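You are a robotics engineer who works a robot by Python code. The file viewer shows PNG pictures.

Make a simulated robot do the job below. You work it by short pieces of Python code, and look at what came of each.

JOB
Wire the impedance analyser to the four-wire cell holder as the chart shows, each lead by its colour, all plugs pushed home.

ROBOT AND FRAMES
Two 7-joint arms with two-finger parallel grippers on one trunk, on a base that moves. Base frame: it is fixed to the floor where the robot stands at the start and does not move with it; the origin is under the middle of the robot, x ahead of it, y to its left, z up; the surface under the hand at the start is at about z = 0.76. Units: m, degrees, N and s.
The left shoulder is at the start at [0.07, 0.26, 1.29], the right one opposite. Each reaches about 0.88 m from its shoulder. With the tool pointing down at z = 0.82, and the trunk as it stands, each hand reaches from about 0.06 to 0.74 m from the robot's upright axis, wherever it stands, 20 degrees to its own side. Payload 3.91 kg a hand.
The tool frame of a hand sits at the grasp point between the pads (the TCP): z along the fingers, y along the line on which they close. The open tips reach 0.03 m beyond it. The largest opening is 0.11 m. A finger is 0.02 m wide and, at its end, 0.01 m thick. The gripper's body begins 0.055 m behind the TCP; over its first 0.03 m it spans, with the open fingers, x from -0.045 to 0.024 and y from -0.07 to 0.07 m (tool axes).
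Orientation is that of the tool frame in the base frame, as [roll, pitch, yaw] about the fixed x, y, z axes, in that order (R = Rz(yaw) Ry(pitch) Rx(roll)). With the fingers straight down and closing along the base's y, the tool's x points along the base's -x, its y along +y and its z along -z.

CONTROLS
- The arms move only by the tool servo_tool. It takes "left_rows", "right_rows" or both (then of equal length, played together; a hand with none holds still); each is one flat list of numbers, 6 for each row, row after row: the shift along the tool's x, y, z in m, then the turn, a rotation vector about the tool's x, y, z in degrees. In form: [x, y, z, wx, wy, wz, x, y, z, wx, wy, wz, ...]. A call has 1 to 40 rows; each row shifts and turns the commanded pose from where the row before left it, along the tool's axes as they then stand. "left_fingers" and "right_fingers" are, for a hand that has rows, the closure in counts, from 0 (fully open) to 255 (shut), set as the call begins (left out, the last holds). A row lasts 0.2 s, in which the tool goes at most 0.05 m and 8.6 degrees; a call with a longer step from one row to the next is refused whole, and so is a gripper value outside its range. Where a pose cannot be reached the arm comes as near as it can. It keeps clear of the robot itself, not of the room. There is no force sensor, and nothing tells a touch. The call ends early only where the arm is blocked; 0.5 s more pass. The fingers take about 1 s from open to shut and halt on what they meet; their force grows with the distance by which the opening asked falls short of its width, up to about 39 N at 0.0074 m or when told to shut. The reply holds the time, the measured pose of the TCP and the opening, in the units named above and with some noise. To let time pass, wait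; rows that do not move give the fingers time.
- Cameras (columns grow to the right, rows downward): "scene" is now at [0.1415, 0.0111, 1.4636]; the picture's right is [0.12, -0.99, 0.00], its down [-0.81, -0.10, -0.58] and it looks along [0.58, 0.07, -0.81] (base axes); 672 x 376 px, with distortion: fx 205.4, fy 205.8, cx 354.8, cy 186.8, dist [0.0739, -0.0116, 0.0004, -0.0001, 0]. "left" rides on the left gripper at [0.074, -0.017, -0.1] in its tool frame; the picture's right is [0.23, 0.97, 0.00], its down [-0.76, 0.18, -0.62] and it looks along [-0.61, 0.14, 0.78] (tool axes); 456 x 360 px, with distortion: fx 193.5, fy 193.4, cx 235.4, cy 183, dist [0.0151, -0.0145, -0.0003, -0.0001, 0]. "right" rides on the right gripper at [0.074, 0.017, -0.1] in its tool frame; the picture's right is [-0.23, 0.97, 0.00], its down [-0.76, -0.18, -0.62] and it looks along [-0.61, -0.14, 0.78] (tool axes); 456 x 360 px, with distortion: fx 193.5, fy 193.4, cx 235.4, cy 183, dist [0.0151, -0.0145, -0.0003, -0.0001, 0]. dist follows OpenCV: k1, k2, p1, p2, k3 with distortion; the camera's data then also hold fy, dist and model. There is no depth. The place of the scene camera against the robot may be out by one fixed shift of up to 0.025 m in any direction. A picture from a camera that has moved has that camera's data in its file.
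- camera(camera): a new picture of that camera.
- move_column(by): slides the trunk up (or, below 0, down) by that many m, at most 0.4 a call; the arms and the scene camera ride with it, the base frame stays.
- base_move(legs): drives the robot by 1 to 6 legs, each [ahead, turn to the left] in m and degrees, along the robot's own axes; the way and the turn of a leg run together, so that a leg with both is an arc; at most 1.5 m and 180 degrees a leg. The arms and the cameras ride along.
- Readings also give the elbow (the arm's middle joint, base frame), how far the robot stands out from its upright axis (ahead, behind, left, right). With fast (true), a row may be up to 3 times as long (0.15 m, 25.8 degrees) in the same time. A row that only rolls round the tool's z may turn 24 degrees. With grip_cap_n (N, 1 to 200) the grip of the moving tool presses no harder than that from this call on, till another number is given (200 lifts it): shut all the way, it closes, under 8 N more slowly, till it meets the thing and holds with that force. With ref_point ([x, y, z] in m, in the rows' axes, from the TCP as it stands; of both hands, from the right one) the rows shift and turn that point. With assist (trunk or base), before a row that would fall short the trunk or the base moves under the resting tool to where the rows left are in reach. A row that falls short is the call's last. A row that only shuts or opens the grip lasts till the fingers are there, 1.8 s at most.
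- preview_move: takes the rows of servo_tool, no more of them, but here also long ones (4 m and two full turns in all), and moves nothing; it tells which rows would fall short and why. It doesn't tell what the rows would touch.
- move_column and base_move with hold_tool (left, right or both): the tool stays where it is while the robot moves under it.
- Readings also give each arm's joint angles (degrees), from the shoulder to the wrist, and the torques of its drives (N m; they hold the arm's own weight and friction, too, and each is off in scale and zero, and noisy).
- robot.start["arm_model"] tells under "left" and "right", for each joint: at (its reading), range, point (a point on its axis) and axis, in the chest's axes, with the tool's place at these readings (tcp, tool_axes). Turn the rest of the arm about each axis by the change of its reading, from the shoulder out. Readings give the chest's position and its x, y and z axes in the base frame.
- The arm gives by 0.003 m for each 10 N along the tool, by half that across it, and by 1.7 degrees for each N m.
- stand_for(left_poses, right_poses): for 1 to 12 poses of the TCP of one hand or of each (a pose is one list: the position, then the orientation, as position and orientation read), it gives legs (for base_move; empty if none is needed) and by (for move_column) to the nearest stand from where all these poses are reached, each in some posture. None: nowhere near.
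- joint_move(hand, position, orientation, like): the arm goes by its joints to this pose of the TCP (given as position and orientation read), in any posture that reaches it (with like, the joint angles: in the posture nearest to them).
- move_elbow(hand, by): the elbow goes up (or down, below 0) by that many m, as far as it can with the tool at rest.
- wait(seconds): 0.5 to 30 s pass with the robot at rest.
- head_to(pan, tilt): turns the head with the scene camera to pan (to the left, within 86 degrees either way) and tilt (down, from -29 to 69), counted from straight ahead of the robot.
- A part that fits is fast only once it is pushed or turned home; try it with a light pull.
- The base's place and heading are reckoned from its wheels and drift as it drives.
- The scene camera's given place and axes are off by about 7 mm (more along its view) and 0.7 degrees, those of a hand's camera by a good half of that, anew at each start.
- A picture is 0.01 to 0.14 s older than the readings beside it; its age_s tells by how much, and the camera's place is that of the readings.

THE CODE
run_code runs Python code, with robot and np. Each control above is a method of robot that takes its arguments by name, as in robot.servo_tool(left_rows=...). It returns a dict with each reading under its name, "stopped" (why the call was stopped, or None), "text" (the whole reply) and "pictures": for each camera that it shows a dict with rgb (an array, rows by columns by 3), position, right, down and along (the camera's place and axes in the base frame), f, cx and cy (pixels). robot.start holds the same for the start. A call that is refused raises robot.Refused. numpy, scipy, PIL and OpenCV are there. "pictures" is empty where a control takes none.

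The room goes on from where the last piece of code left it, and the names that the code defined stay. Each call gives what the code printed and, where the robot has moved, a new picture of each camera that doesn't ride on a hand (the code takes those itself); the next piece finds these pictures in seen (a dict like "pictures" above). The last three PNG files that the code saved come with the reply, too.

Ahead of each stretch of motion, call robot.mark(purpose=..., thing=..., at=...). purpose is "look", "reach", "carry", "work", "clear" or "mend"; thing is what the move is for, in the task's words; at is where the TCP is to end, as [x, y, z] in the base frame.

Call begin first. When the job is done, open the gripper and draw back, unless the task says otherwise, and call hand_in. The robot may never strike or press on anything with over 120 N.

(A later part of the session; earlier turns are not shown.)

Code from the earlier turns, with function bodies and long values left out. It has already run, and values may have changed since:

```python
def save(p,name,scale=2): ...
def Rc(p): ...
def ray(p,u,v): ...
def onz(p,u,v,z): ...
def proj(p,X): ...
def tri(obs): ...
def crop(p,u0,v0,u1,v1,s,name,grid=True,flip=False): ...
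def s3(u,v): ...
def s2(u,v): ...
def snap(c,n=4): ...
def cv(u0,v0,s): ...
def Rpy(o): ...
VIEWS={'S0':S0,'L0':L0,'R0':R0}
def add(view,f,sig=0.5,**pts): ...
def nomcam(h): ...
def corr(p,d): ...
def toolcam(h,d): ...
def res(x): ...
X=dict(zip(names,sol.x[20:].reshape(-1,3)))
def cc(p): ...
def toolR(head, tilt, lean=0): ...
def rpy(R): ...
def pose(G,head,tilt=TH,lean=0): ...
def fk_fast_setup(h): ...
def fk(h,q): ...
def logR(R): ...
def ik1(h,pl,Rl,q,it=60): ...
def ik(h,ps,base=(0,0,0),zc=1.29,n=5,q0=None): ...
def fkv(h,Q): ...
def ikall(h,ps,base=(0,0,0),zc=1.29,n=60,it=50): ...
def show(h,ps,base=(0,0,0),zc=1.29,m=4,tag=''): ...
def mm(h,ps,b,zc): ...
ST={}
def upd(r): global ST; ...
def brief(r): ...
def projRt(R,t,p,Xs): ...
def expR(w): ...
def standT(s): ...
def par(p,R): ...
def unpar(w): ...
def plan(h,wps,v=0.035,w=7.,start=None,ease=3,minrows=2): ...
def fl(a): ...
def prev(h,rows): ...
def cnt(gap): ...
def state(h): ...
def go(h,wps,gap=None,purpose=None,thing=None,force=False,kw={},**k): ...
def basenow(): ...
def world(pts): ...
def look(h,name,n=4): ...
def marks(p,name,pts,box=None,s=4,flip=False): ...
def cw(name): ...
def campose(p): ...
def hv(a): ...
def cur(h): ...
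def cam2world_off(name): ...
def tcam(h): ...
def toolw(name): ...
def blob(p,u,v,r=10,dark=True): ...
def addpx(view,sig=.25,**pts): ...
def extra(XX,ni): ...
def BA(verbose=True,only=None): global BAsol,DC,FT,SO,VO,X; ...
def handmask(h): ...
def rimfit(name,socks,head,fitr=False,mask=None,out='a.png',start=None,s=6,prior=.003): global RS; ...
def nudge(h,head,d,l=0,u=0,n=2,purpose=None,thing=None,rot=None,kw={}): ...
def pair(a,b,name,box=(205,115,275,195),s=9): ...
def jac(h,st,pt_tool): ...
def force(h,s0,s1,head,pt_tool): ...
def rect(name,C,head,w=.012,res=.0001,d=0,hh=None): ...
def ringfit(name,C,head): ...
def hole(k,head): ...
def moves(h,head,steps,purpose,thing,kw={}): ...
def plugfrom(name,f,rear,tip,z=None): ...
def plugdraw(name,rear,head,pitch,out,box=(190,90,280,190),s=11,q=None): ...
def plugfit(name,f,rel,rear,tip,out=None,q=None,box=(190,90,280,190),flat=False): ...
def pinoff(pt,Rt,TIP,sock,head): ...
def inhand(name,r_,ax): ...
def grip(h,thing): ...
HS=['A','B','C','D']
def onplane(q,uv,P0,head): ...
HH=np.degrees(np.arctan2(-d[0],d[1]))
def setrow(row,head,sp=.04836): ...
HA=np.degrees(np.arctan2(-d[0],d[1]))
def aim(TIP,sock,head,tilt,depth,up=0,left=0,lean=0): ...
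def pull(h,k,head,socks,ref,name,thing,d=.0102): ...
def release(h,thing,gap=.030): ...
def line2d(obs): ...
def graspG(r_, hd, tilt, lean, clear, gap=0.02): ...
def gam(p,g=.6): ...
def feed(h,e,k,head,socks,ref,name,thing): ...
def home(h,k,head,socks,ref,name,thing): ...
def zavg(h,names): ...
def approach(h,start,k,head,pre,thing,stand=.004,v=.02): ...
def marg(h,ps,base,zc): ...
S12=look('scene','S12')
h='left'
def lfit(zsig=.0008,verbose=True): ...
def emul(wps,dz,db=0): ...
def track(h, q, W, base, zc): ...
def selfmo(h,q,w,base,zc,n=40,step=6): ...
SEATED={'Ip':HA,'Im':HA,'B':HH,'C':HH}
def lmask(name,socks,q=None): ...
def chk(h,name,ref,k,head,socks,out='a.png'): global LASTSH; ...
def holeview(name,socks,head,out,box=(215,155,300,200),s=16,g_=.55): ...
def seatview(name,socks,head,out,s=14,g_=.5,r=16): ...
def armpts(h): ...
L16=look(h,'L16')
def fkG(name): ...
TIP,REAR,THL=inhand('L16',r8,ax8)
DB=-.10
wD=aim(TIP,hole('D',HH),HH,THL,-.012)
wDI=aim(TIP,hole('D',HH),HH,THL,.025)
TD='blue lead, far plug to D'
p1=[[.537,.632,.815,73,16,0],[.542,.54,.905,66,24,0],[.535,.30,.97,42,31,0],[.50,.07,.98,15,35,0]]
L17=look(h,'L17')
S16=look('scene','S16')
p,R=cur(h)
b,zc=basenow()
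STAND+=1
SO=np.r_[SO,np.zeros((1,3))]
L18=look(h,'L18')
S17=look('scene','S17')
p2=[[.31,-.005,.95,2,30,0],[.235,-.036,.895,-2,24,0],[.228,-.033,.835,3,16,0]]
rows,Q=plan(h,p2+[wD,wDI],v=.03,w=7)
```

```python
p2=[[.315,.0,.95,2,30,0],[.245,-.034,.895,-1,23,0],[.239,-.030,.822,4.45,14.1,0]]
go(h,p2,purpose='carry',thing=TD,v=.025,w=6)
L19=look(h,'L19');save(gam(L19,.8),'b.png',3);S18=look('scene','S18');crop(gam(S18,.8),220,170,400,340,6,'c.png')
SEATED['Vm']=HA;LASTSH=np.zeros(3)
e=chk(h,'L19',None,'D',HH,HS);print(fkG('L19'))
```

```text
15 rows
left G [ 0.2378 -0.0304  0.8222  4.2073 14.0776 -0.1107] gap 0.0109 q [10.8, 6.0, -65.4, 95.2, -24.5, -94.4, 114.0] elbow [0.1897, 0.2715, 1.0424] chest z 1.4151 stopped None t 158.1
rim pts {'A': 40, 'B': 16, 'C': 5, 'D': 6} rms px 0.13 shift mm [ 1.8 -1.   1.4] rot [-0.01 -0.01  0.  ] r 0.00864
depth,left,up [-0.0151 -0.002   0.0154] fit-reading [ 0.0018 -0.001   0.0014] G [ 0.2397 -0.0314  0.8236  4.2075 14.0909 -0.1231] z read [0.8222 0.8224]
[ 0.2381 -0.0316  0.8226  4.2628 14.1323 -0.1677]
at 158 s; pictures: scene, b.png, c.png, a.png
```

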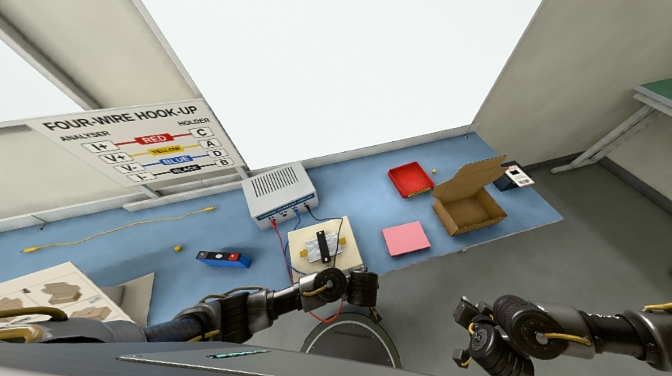

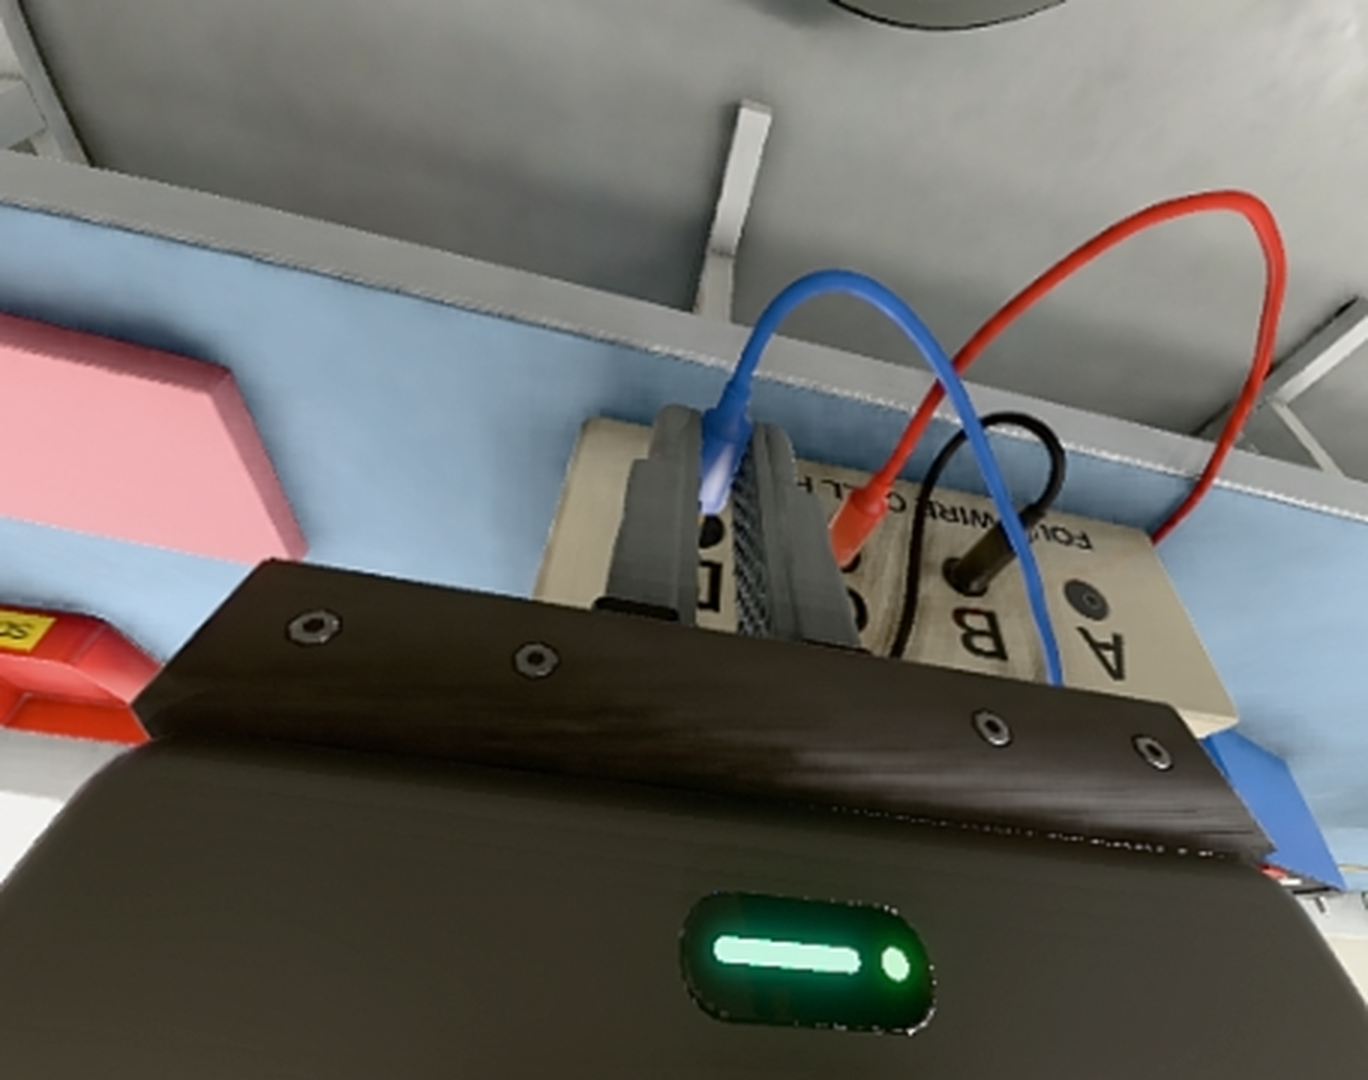

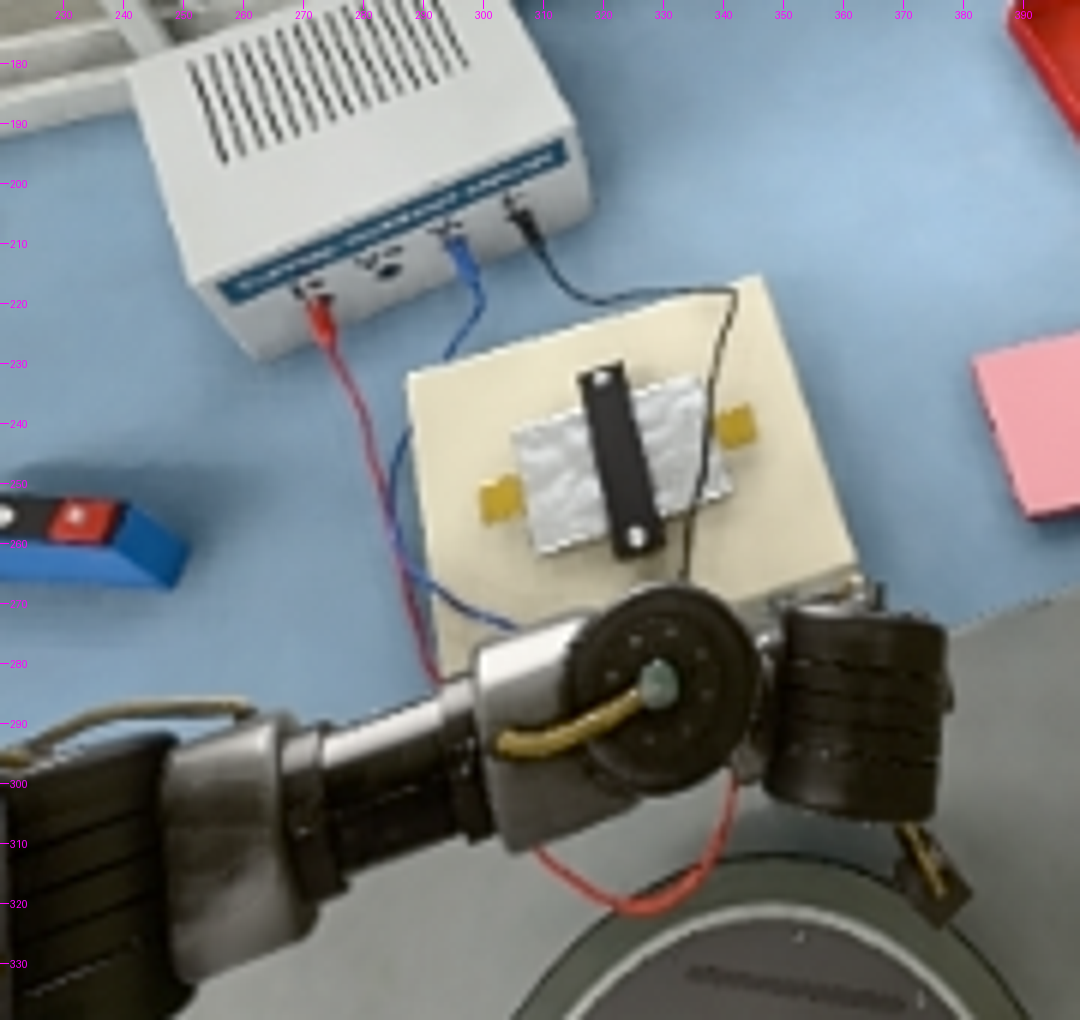

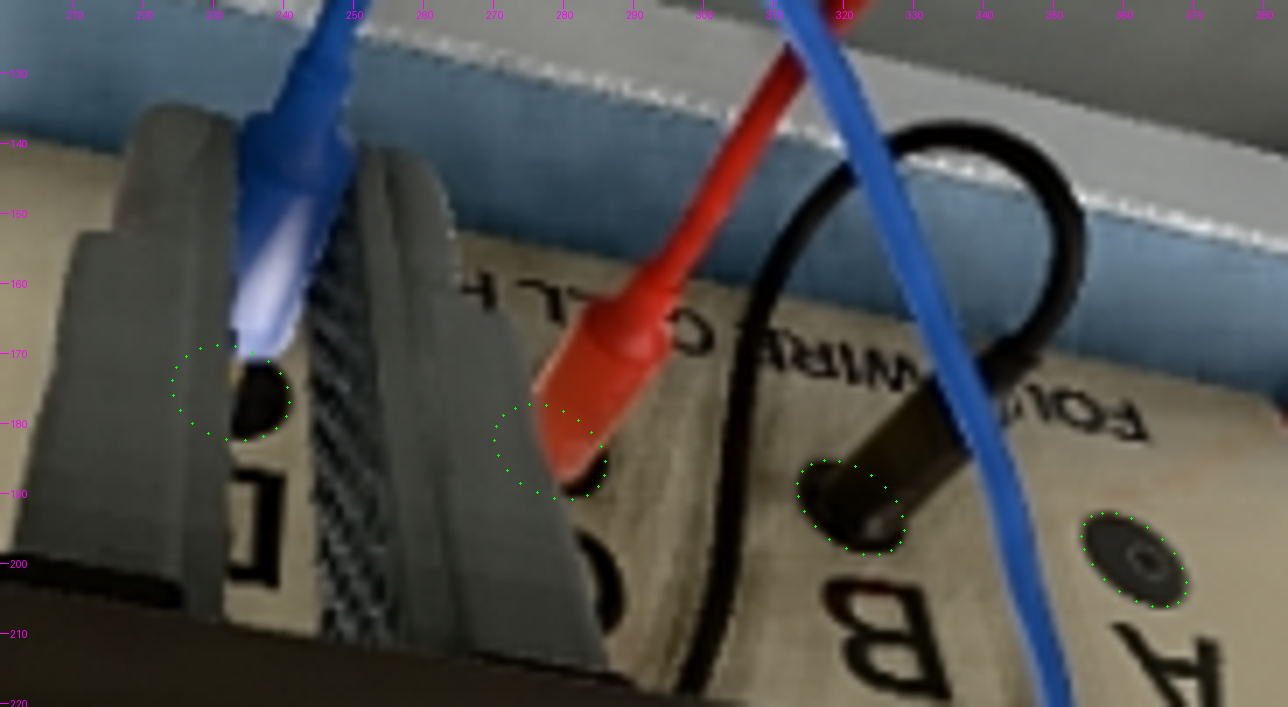

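```python
def fitG(name):
    p=VIEWS[name];q=p['fit'];c=tcam(p['cam']);Rt=Rc(q)@Rc(c).T;return par(q['position']-Rt@c['position'],Rt)
st=fitG('L19');w=aim(TIP,hole('D',HH),HH,THL,-.004);mid=w.copy();mid[:3]-=.005*hv(HH)
rows,Q=plan(h,[mid],v=.006,w=6,start=st,ease=2);R=toolR(HH,THL);rows=np.r_[rows,np.tile(np.r_[R.T@hv(HH)*.0025,0,0,0],(2,1))];print(prev(h,rows))
robot.mark(purpose='carry',thing=TD,at=fl(unpar(w)[0]));upd(robot.servo_tool(left_rows=fl(rows)));state(h)
e=chk(h,'L20',None,'D',HH,HS);print(fkG('L20'));holeview('L20',HS,HH,'b.png',box=(215,150,400,220),s=8);pair(gam(L16),gam(VIEWS['L20']),'c.png',box=(210,115,275,190))
```

```text
every row is in reach
left G [ 0.2501 -0.0266  0.8075  4.717  14.1421 -0.0069] gap 0.0109 q [12.1, 6.8, -66.1, 92.1, -23.8, -91.0, 114.4] elbow [0.1989, 0.2761, 1.0507] chest z 1.4151 stopped None t 159.8
rim pts {'A': 40, 'B': 28, 'C': 9, 'D': 10} rms px 0.33 shift mm [-0.1  0.2 -1.7] rot [-0.02 -0.01 -0.  ] r 0.00862
depth,left,up [-0.0026  0.0012 -0.0008] fit-reading [ 0.0018 -0.0008 -0.0003] G [ 0.2519 -0.0275  0.8073  4.7151 14.1516 -0.0342] z read [0.8076 0.8062]
[ 0.2498 -0.0277  0.8066  4.7469 14.2069 -0.0893]
at 160 s; pictures: scene, a.png, b.png, c.png
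```

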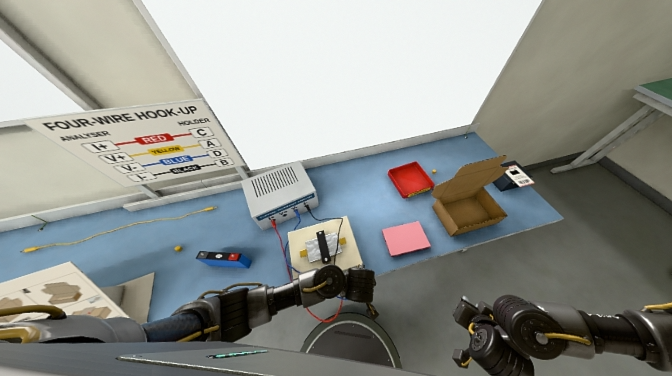

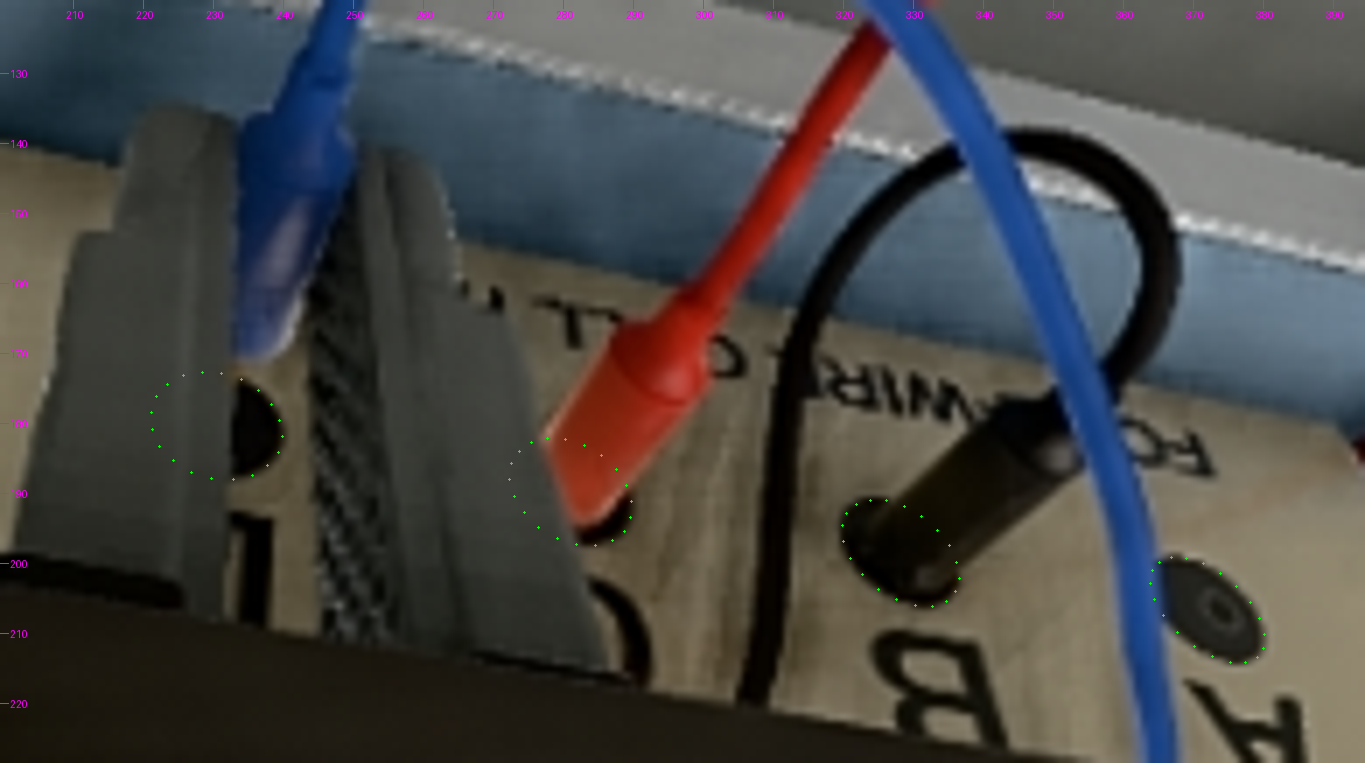

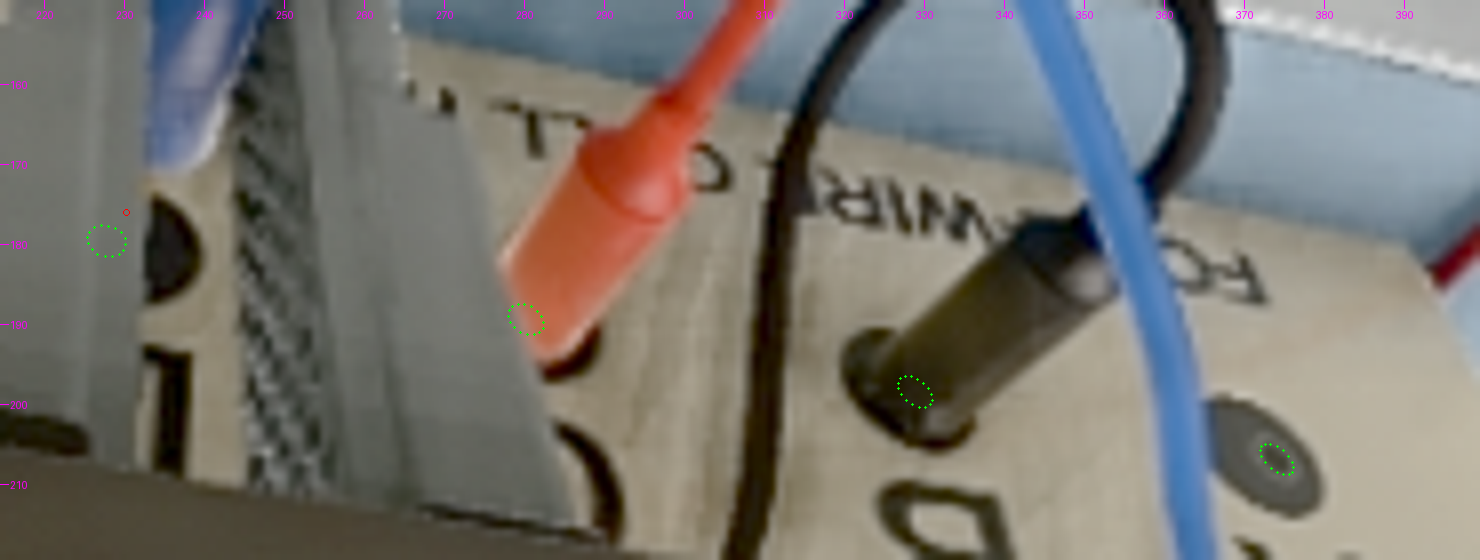

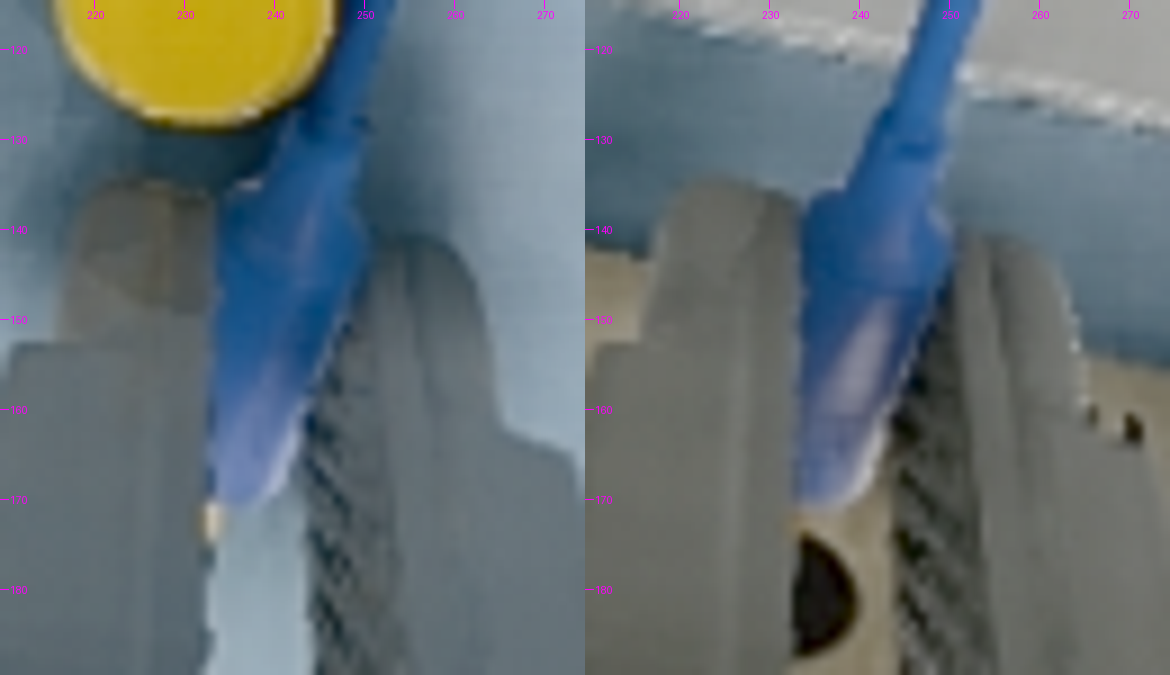

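```python
q=VIEWS['L20']['fit'];pt,Rt=rimfit('L20',HS,HH,mask=lmask('L20',HS,q),start=q,s=7);print(pinoff(pt,Rt,TIP,hole('D',HH),HH))
TD='blue lead, plug in D'
moves(h,HH,[(.0005,-.0007,.0005),(.0008,-.0004,.0003),(.002,0,0),(.003,0,0),(.003,0,0)],'work',TD)
e=chk(h,'L21','L20','D',HH,HS);print(fkG('L21'))
```

```text
rim pts {'A': 40, 'B': 26, 'C': 7, 'D': 10} rms px 0.34 shift mm [-0.1  0.1 -0. ] rot [-0.01 -0.01 -0.01] r 0.00861
[-0.0027  0.0012 -0.0008]
left G [ 0.2555 -0.0285  0.8069  4.6145 13.8896 -0.0407] gap 0.0109 q [11.9, 6.7, -64.3, 91.8, -24.2, -90.6, 112.9] elbow [0.1989, 0.2761, 1.0507] chest z 1.4161 stopped None t 161.1
torques [16.89, -5.93, 4.7, 4.01, 0.27, -0.18, 0.01]
rim pts {'A': 26, 'B': 24, 'C': 0, 'D': 4} rms px 0.17 shift mm [2.1 1.5 1.6] rot [ 0.01 -0.01 -0.01] r 0.00866
depth,left,up [ 0.0048  0.0004 -0.0002] fit-reading [0.0039 0.0008 0.0013] G [ 0.2594 -0.0277  0.8082  4.6057 13.9034 -0.0277] z read [0.8069 0.8073]
hand pushes with (fwd,left,up) N [ 3.1 -0.3  0.5] resid [ 0.48 -0.33 -0.19 -0.12  0.02  0.01  0.07]
[ 0.2573 -0.0276  0.808   4.608  13.8952 -0.1117]
at 161 s; pictures: scene, a.png
```

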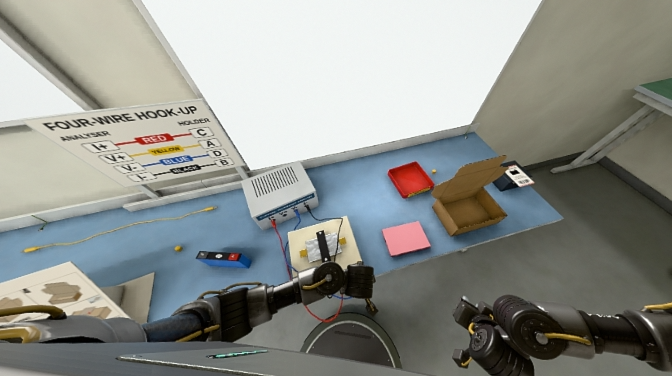

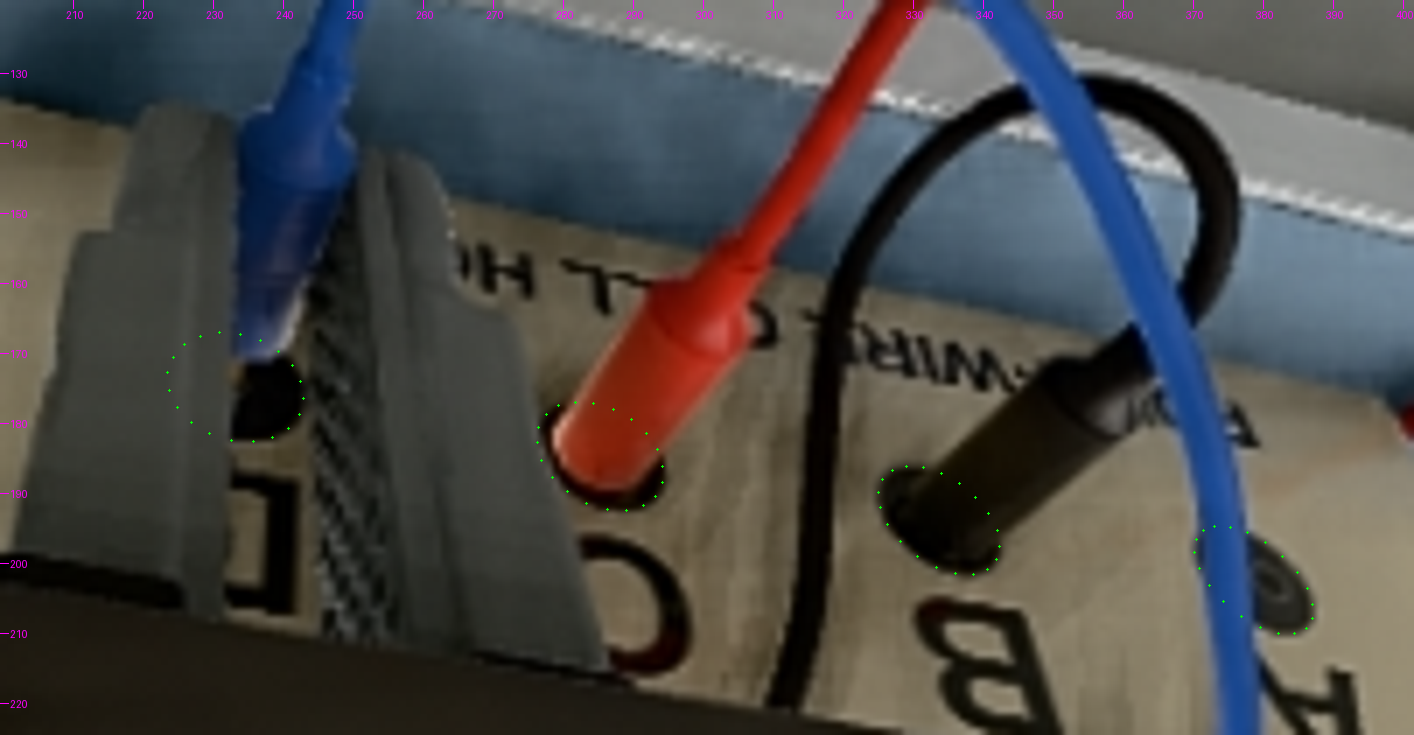

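```python
moves(h,HH,[(.004,0,0)]*3+[(.0035,0,0),(.0025,0,0)],'work',TD)
LASTSH=np.array([.002,-.0003,.0005])
e=chk(h,'L22','L20','D',HH,HS);print(fkG('L22'));seatview('L22',['D','C','B'],HH,'b.png')
```

```text
left G [ 0.2684 -0.0279  0.8069  4.3249 13.3717  0.1288] gap 0.0109 q [11.5, 6.4, -60.9, 91.0, -25.1, -90.1, 110.3] elbow [0.1993, 0.2713, 1.0496] chest z 1.4159 stopped None t 162.5
torques [28.54, -3.04, 10.25, 5.33, 1.28, -0.99, 0.01]
rim pts {'A': 24, 'B': 27, 'C': 23, 'D': 2} rms px 0.15 shift mm [0.3 1.4 0.9] rot [-0.03 -0.01  0.08] r 0.0087
depth,left,up [ 0.0161  0.0003 -0.0003] fit-reading [0.0023 0.0011 0.0014] G [ 0.2707 -0.0267  0.8084  4.4051 13.3829  0.0938] z read [0.8069 0.8075]
hand pushes with (fwd,left,up) N [18.6 -2.3  5.7] resid [ 1.51 -0.06 -0.08 -0.14 -0.14  0.02  0.14]
[ 0.2695 -0.0266  0.8079  4.5282 13.3522  0.1257]
at 162 s; pictures: scene, a.png, b.png
```

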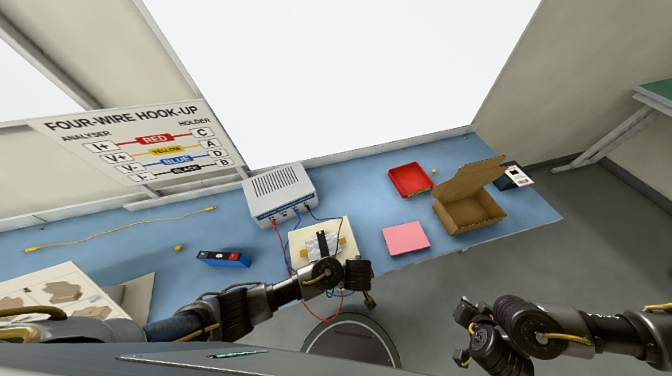

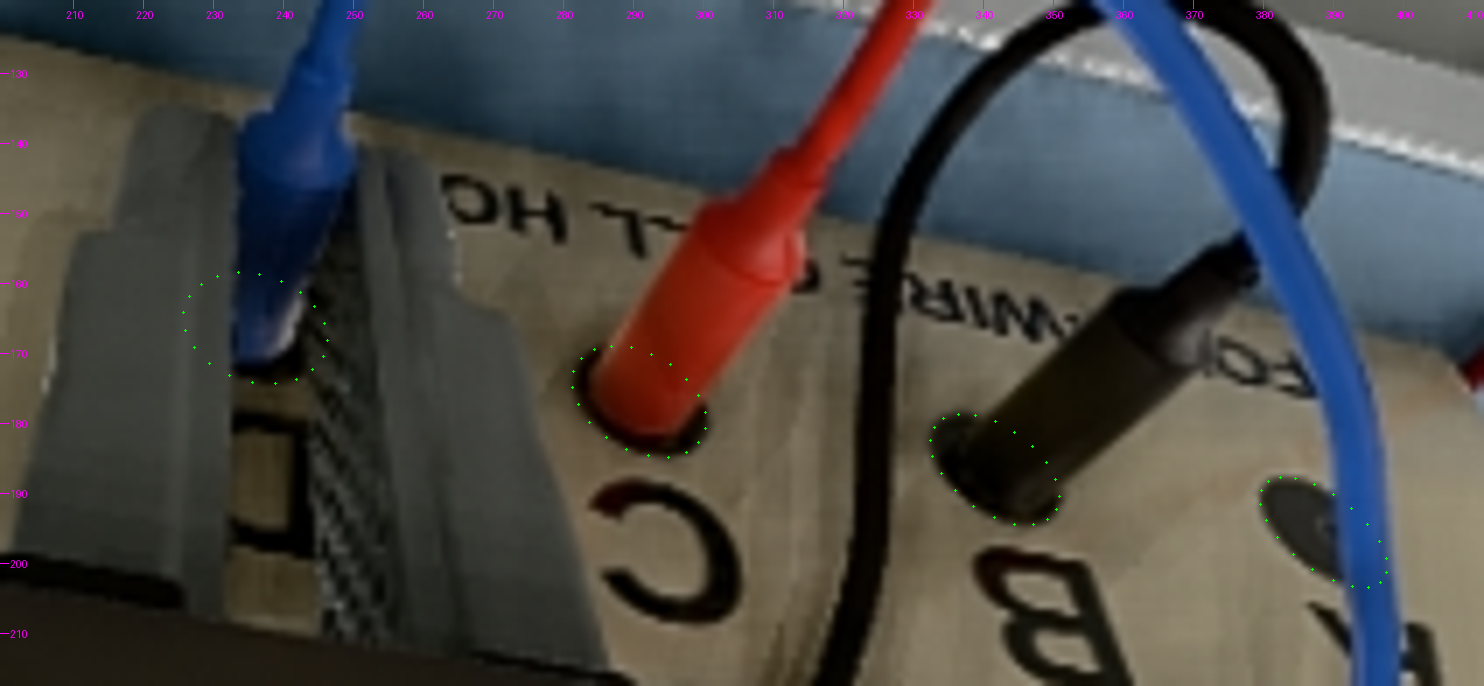

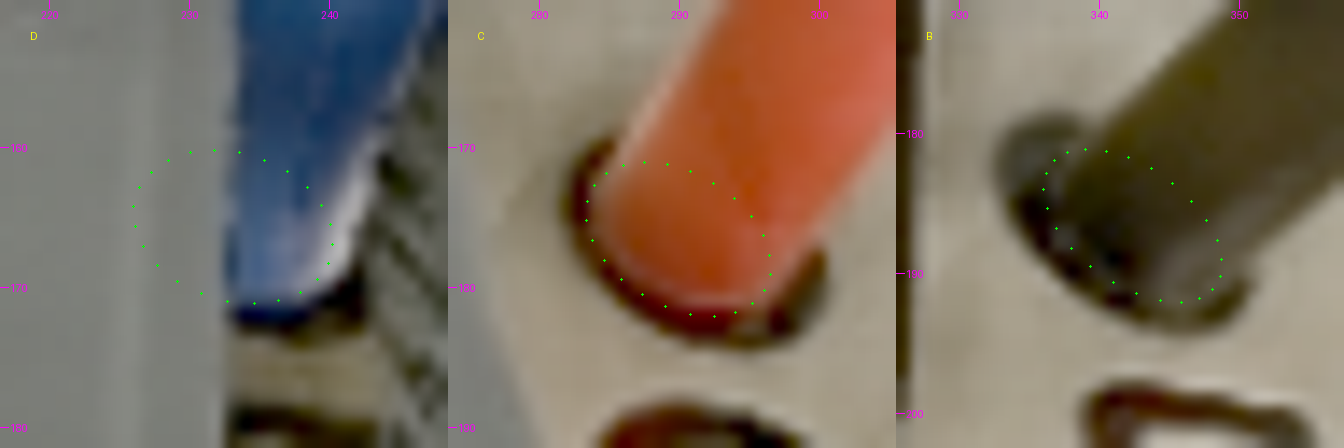

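```python
e=pull(h,'D',HH,HS,'L20','L23',TD,d=.011);seatview('L23',['D','C','B'],HH,'b.png');save(gam(VIEWS['L23'],.8),'c.png',3)
```

```text
left G [ 0.2691 -0.0278  0.8067  4.832  14.2064 -0.0007] gap 0.0109 q [12.5, 6.9, -63.7, 91.3, -23.9, -90.3, 112.2] elbow [0.2036, 0.2724, 1.0496] chest z 1.4156 stopped None t 163.3
torques [10.84, -7.32, 2.11, 4.5, -0.2, 0.46, -0.12]
rim pts {'A': 23, 'B': 28, 'C': 25, 'D': 2} rms px 0.13 shift mm [-0.5 -0.3 -0.2] rot [-0.    0.    0.02] r 0.00876
depth,left,up [ 0.0163  0.0004 -0.0003] fit-reading [0.0018 0.0008 0.0012] G [ 0.2708 -0.027   0.8079  4.853  14.206  -0.0011] z read [0.8067 0.8071]
hand pushes with (fwd,left,up) N [-4.8 -0.2 -0.5] resid [-0.86  0.51 -0.1   0.2   0.1   0.01 -0.06]
at 163 s; pictures: scene, a.png, b.png, c.png
```

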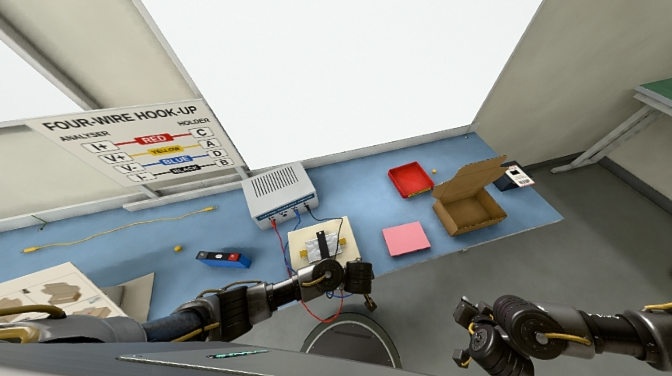

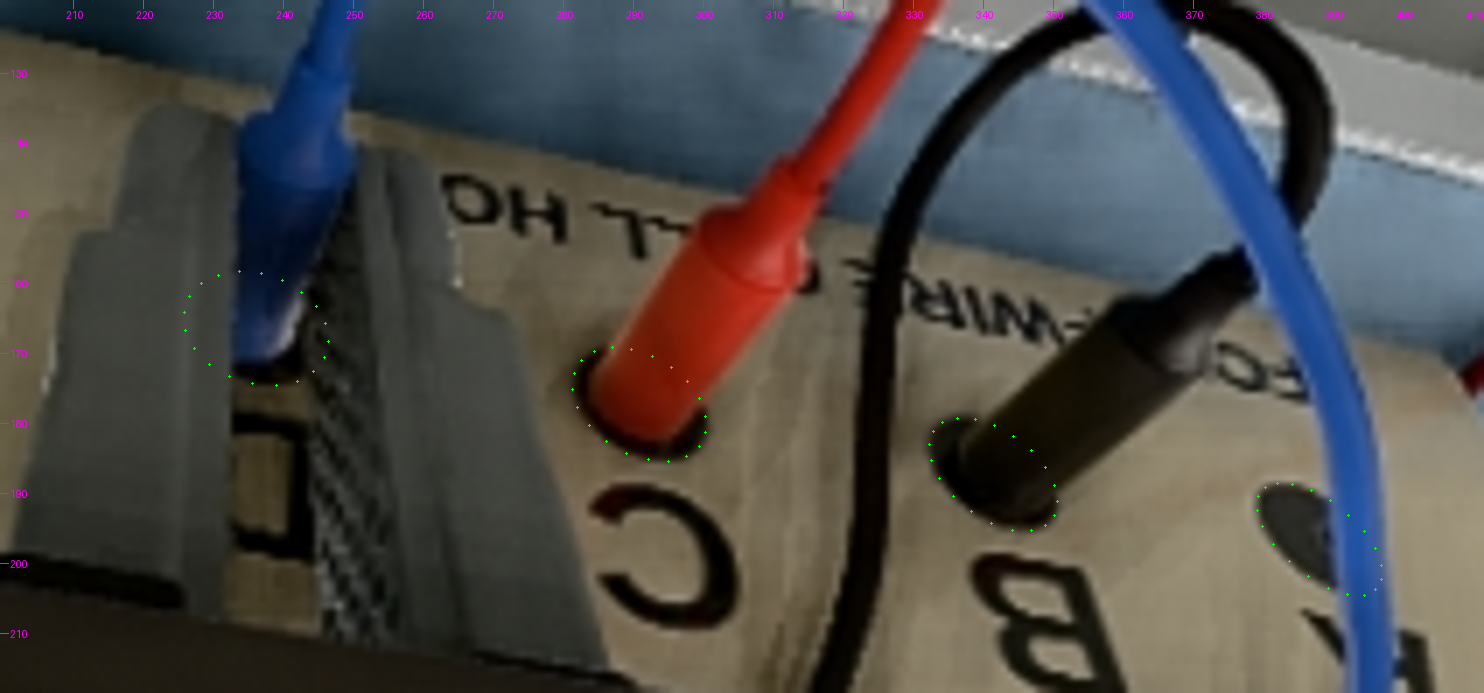

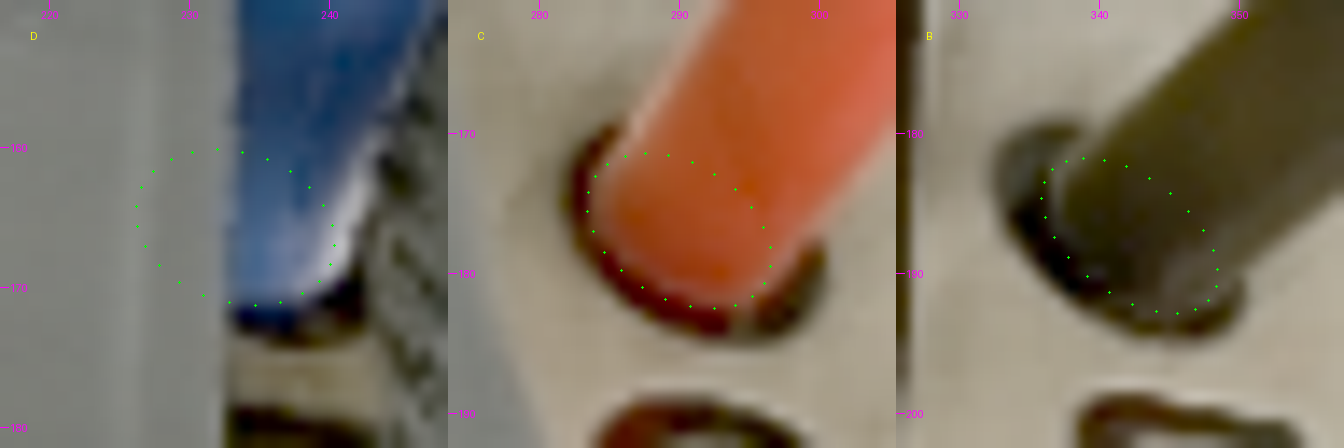

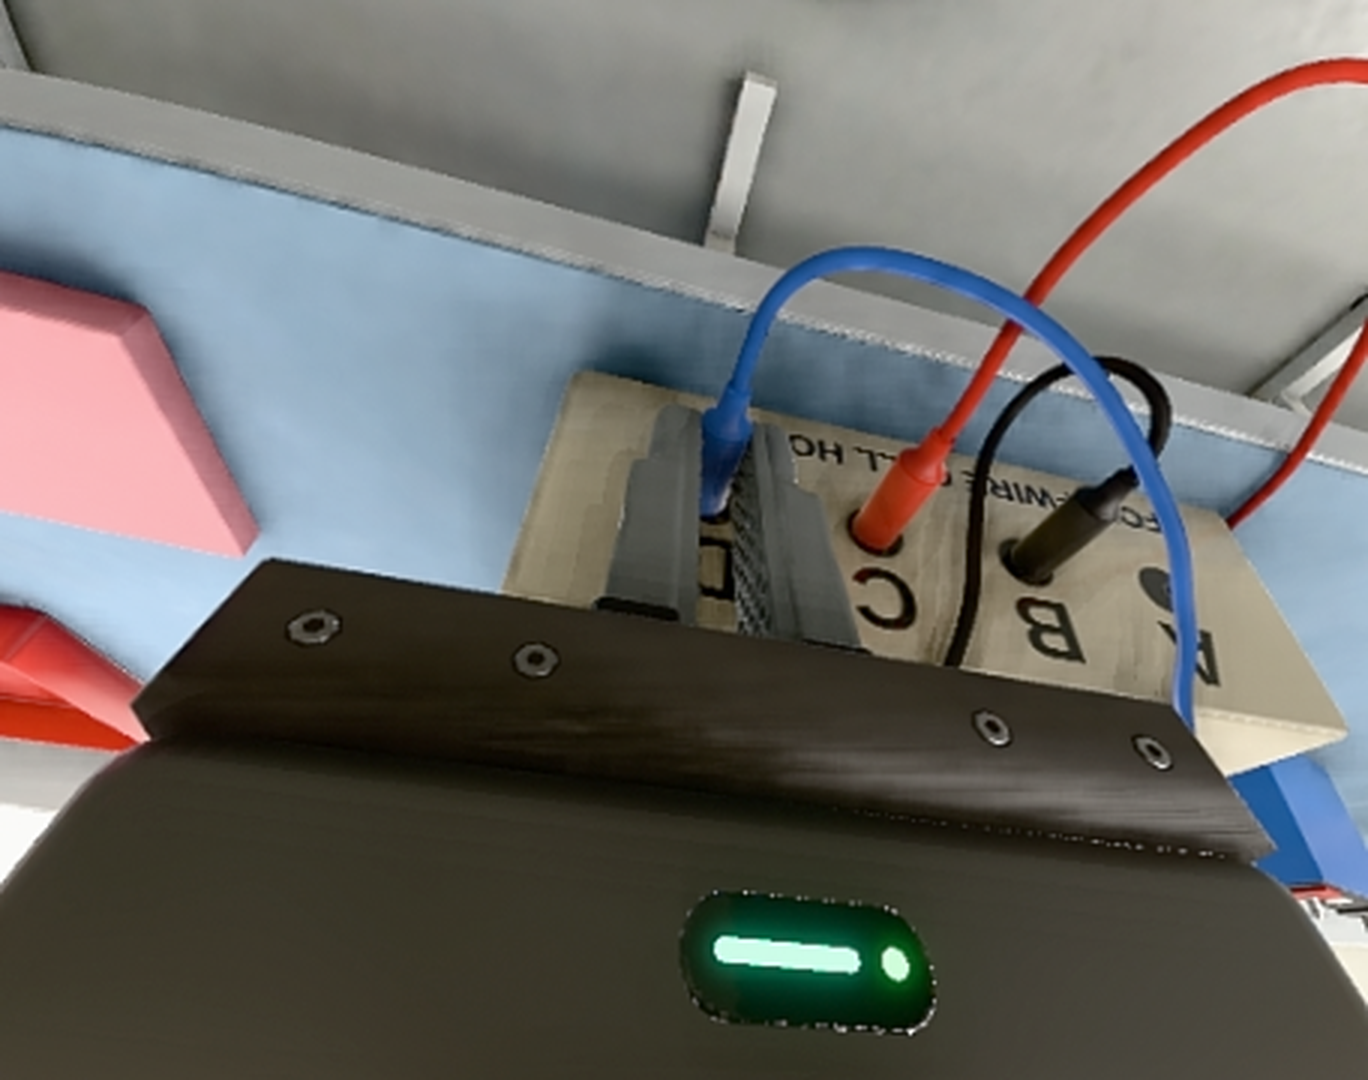

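```python
q=cw('L7');print('beam',onz(q,1367/3-.5,450/3-.5,.761),onz(q,990/3-.5,670/3-.5,.761))
q=VIEWS['L23']['fit'];print('blue at front edge',onplane(q,(1185/3-.5,712/3-.5),X['A'],HH))
crop(S12,0,20,240,220,5,'a.png');crop(S17,10,80,270,230,5,'b.png');crop(L17,270,160,456,240,7,'c.png')
```

```text
beam [0.7865 0.5484 0.761 ] [0.7942 0.4021 0.761 ]
blue at front edge [0.2784 0.1077 0.8467]
at 163 s; pictures: a.png, b.png, c.png
```

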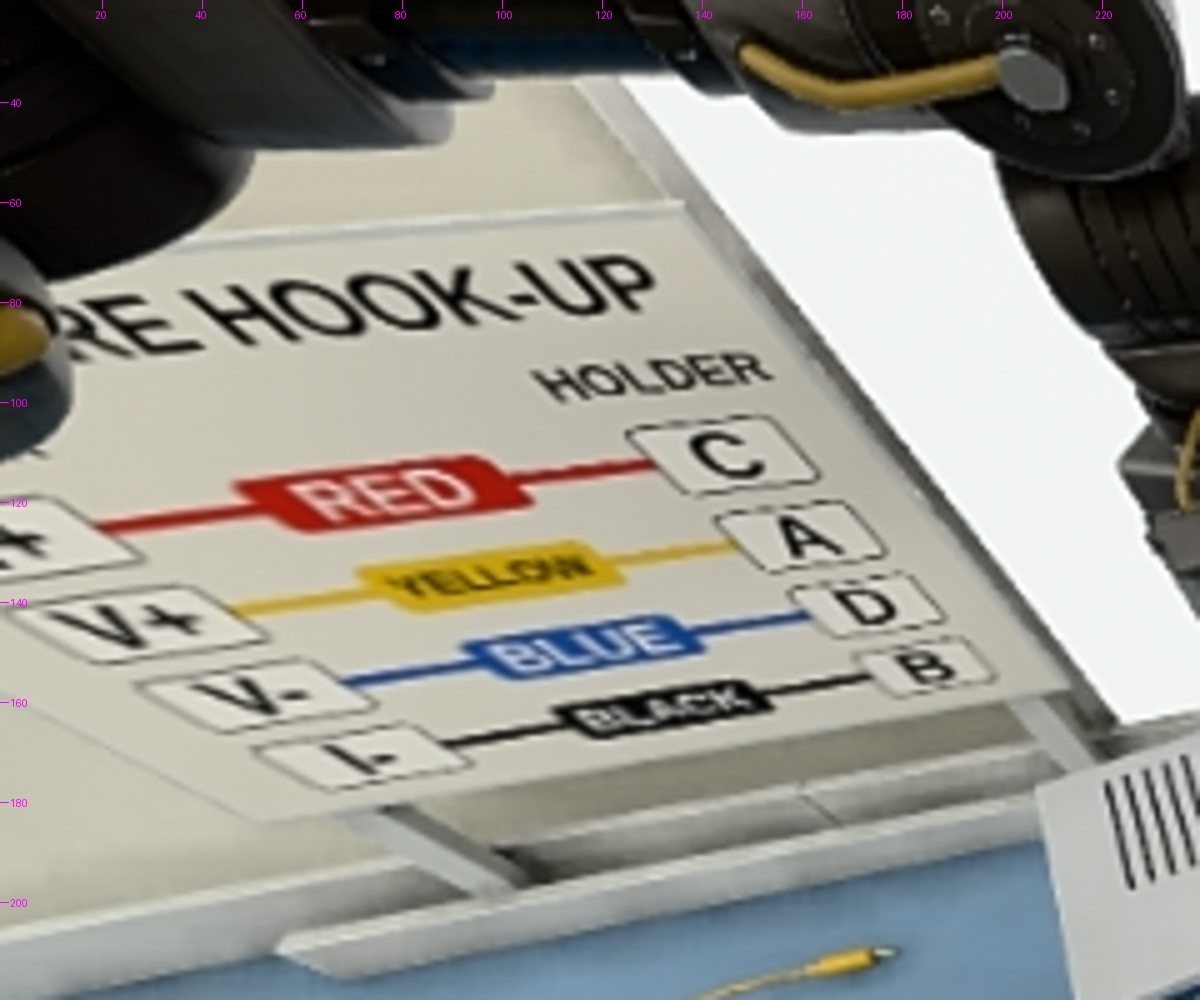

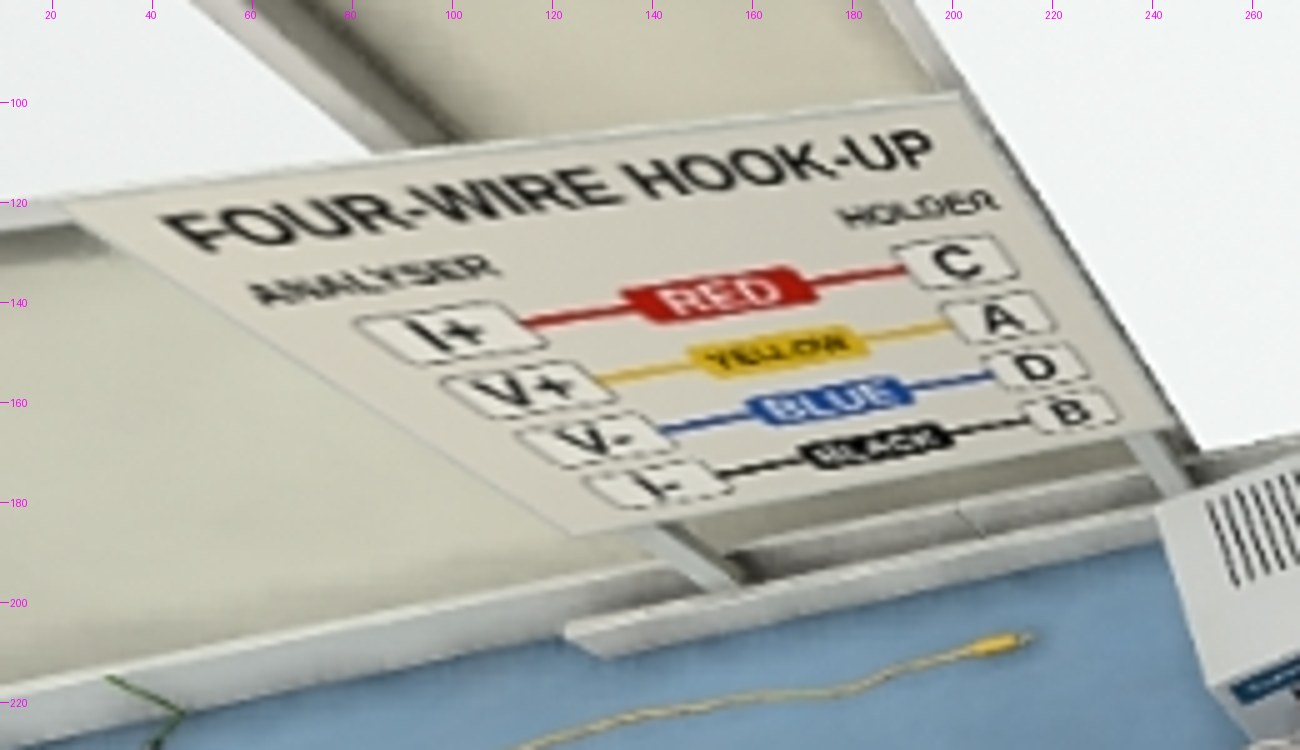

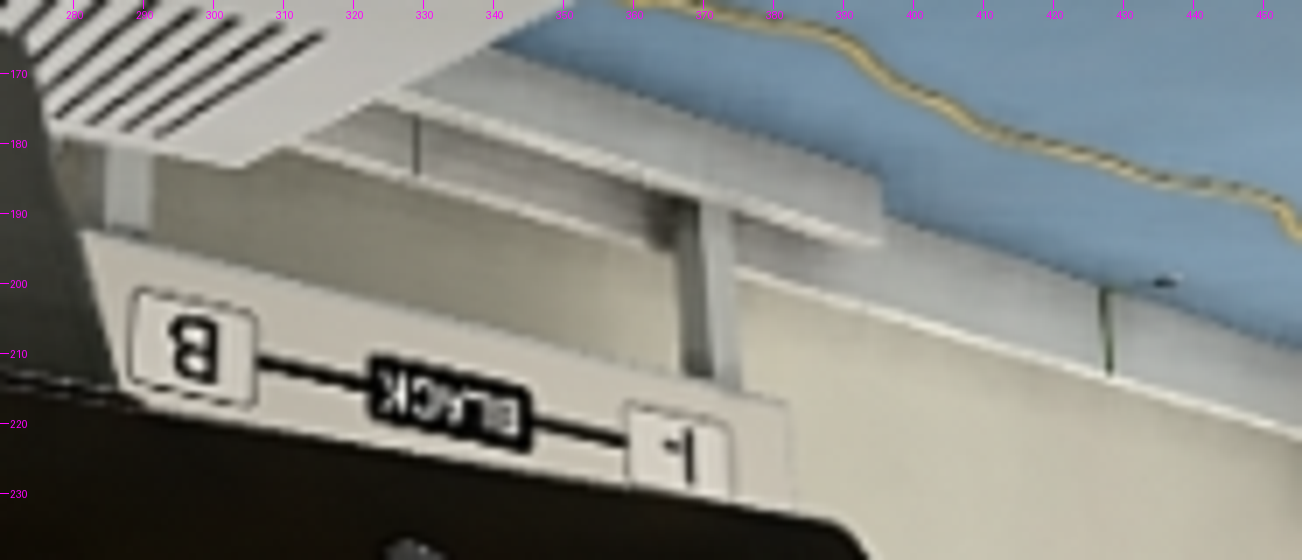

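```python
a_=cv(0,20,5);b_=cv(10,80,5);c_=cv(270,160,7)
for nm,A_,B_,C_ in[('B',(926,667),(1072,412),(194,348)),('bl',(262,824),(575,536),(790,402)),('I-',(364,760),(660,486),(680,458)),('tr',(683,205),(958,97),None),('RED',(383,494),(718,297),None)]:
    ob=[(cw('S12'),*a_(*A_)),(cw('S17'),*b_(*B_))]+([(cw('L17'),*c_(*C_))] if C_ else []);print(nm,tri(ob)[0].round(3))
b,zc=basenow();DB=.10
yh=[.702,.535,.835,-86.6,18,0]
p1=[[.262,-.028,.86,4.5,16,0],[.29,.0,.925,2,26,0],[.43,.20,.94,-15,35,0]]
for p2 in([[.60,.38,.95,-60,27,0]],[[.58,.36,.96,-50,35,0],[.66,.48,.97,-78,24,0]],[[.56,.34,.97,-55,40,0],[.64,.47,.98,-80,28,0]]):
    rows,Q=plan(h,p1+emul(p2+[[.702,.535,.985,-86.6,18,0]],0,DB)+emul([[.703,.53,.77,-86.6,18,0]],-.15,DB),v=.045,w=8);print(len(rows),prev(h,rows))
bb=(b[0]+DB*np.cos(np.radians(b[2])),b[1]+DB*np.sin(np.radians(b[2])),b[2])
for z in(1.22,1.265):show(h,pose([.703,.53,.77],-86.6,18),bb,z,m=6)
```

```text
B [0.798 0.397 0.934]
bl [0.779 0.758 0.895]
I- [0.781 0.675 0.934]
tr [0.809 0.338 1.198]
RED [0.792 0.54  1.085]
22 every row is in reach
22 every row is in reach
23 every row is in reach
 left (np.float64(0.046579217884584266), np.float64(0.033880289561177585), np.float64(-20.315973016559152)) 1.22 39
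     [  36   32   61   48  -14 -105  245] [0.46 0.4  0.98]
     [ 48  38  42  27  58 -95 183] [0.5  0.41 1.04]
     [  68   55 -111   20  -62   49  358] [0.51 0.46 1.12]
     [  68   56 -111   20  -62   49  358] [0.51 0.46 1.12]
     [  69   57 -111   24  -60   47    1] [0.5  0.47 1.13]
     [  84   63 -146   47  -22   50   36] [0.49 0.5  1.17]
 left (np.float64(0.046579217884584266), np.float64(0.033880289561177585), np.float64(-20.315973016559152)) 1.265 51
     [ 35  35  60  37 -16 -95 247] [0.46 0.41 1.03]
     [  48   52 -147    4   44   67   94] [0.46 0.47 1.08]
     [ 44  50  41   4 -44 -72 274] [0.47 0.48 1.12]
     [  61   52 -119   16  -45   58   12] [0.5  0.44 1.13]
     [  62   53 -119   18  -44   57   13] [0.5  0.45 1.13]
     [  72   59 -146   38   -7   53   47] [0.49 0.48 1.17]
at 163 s; pictures: scene
```

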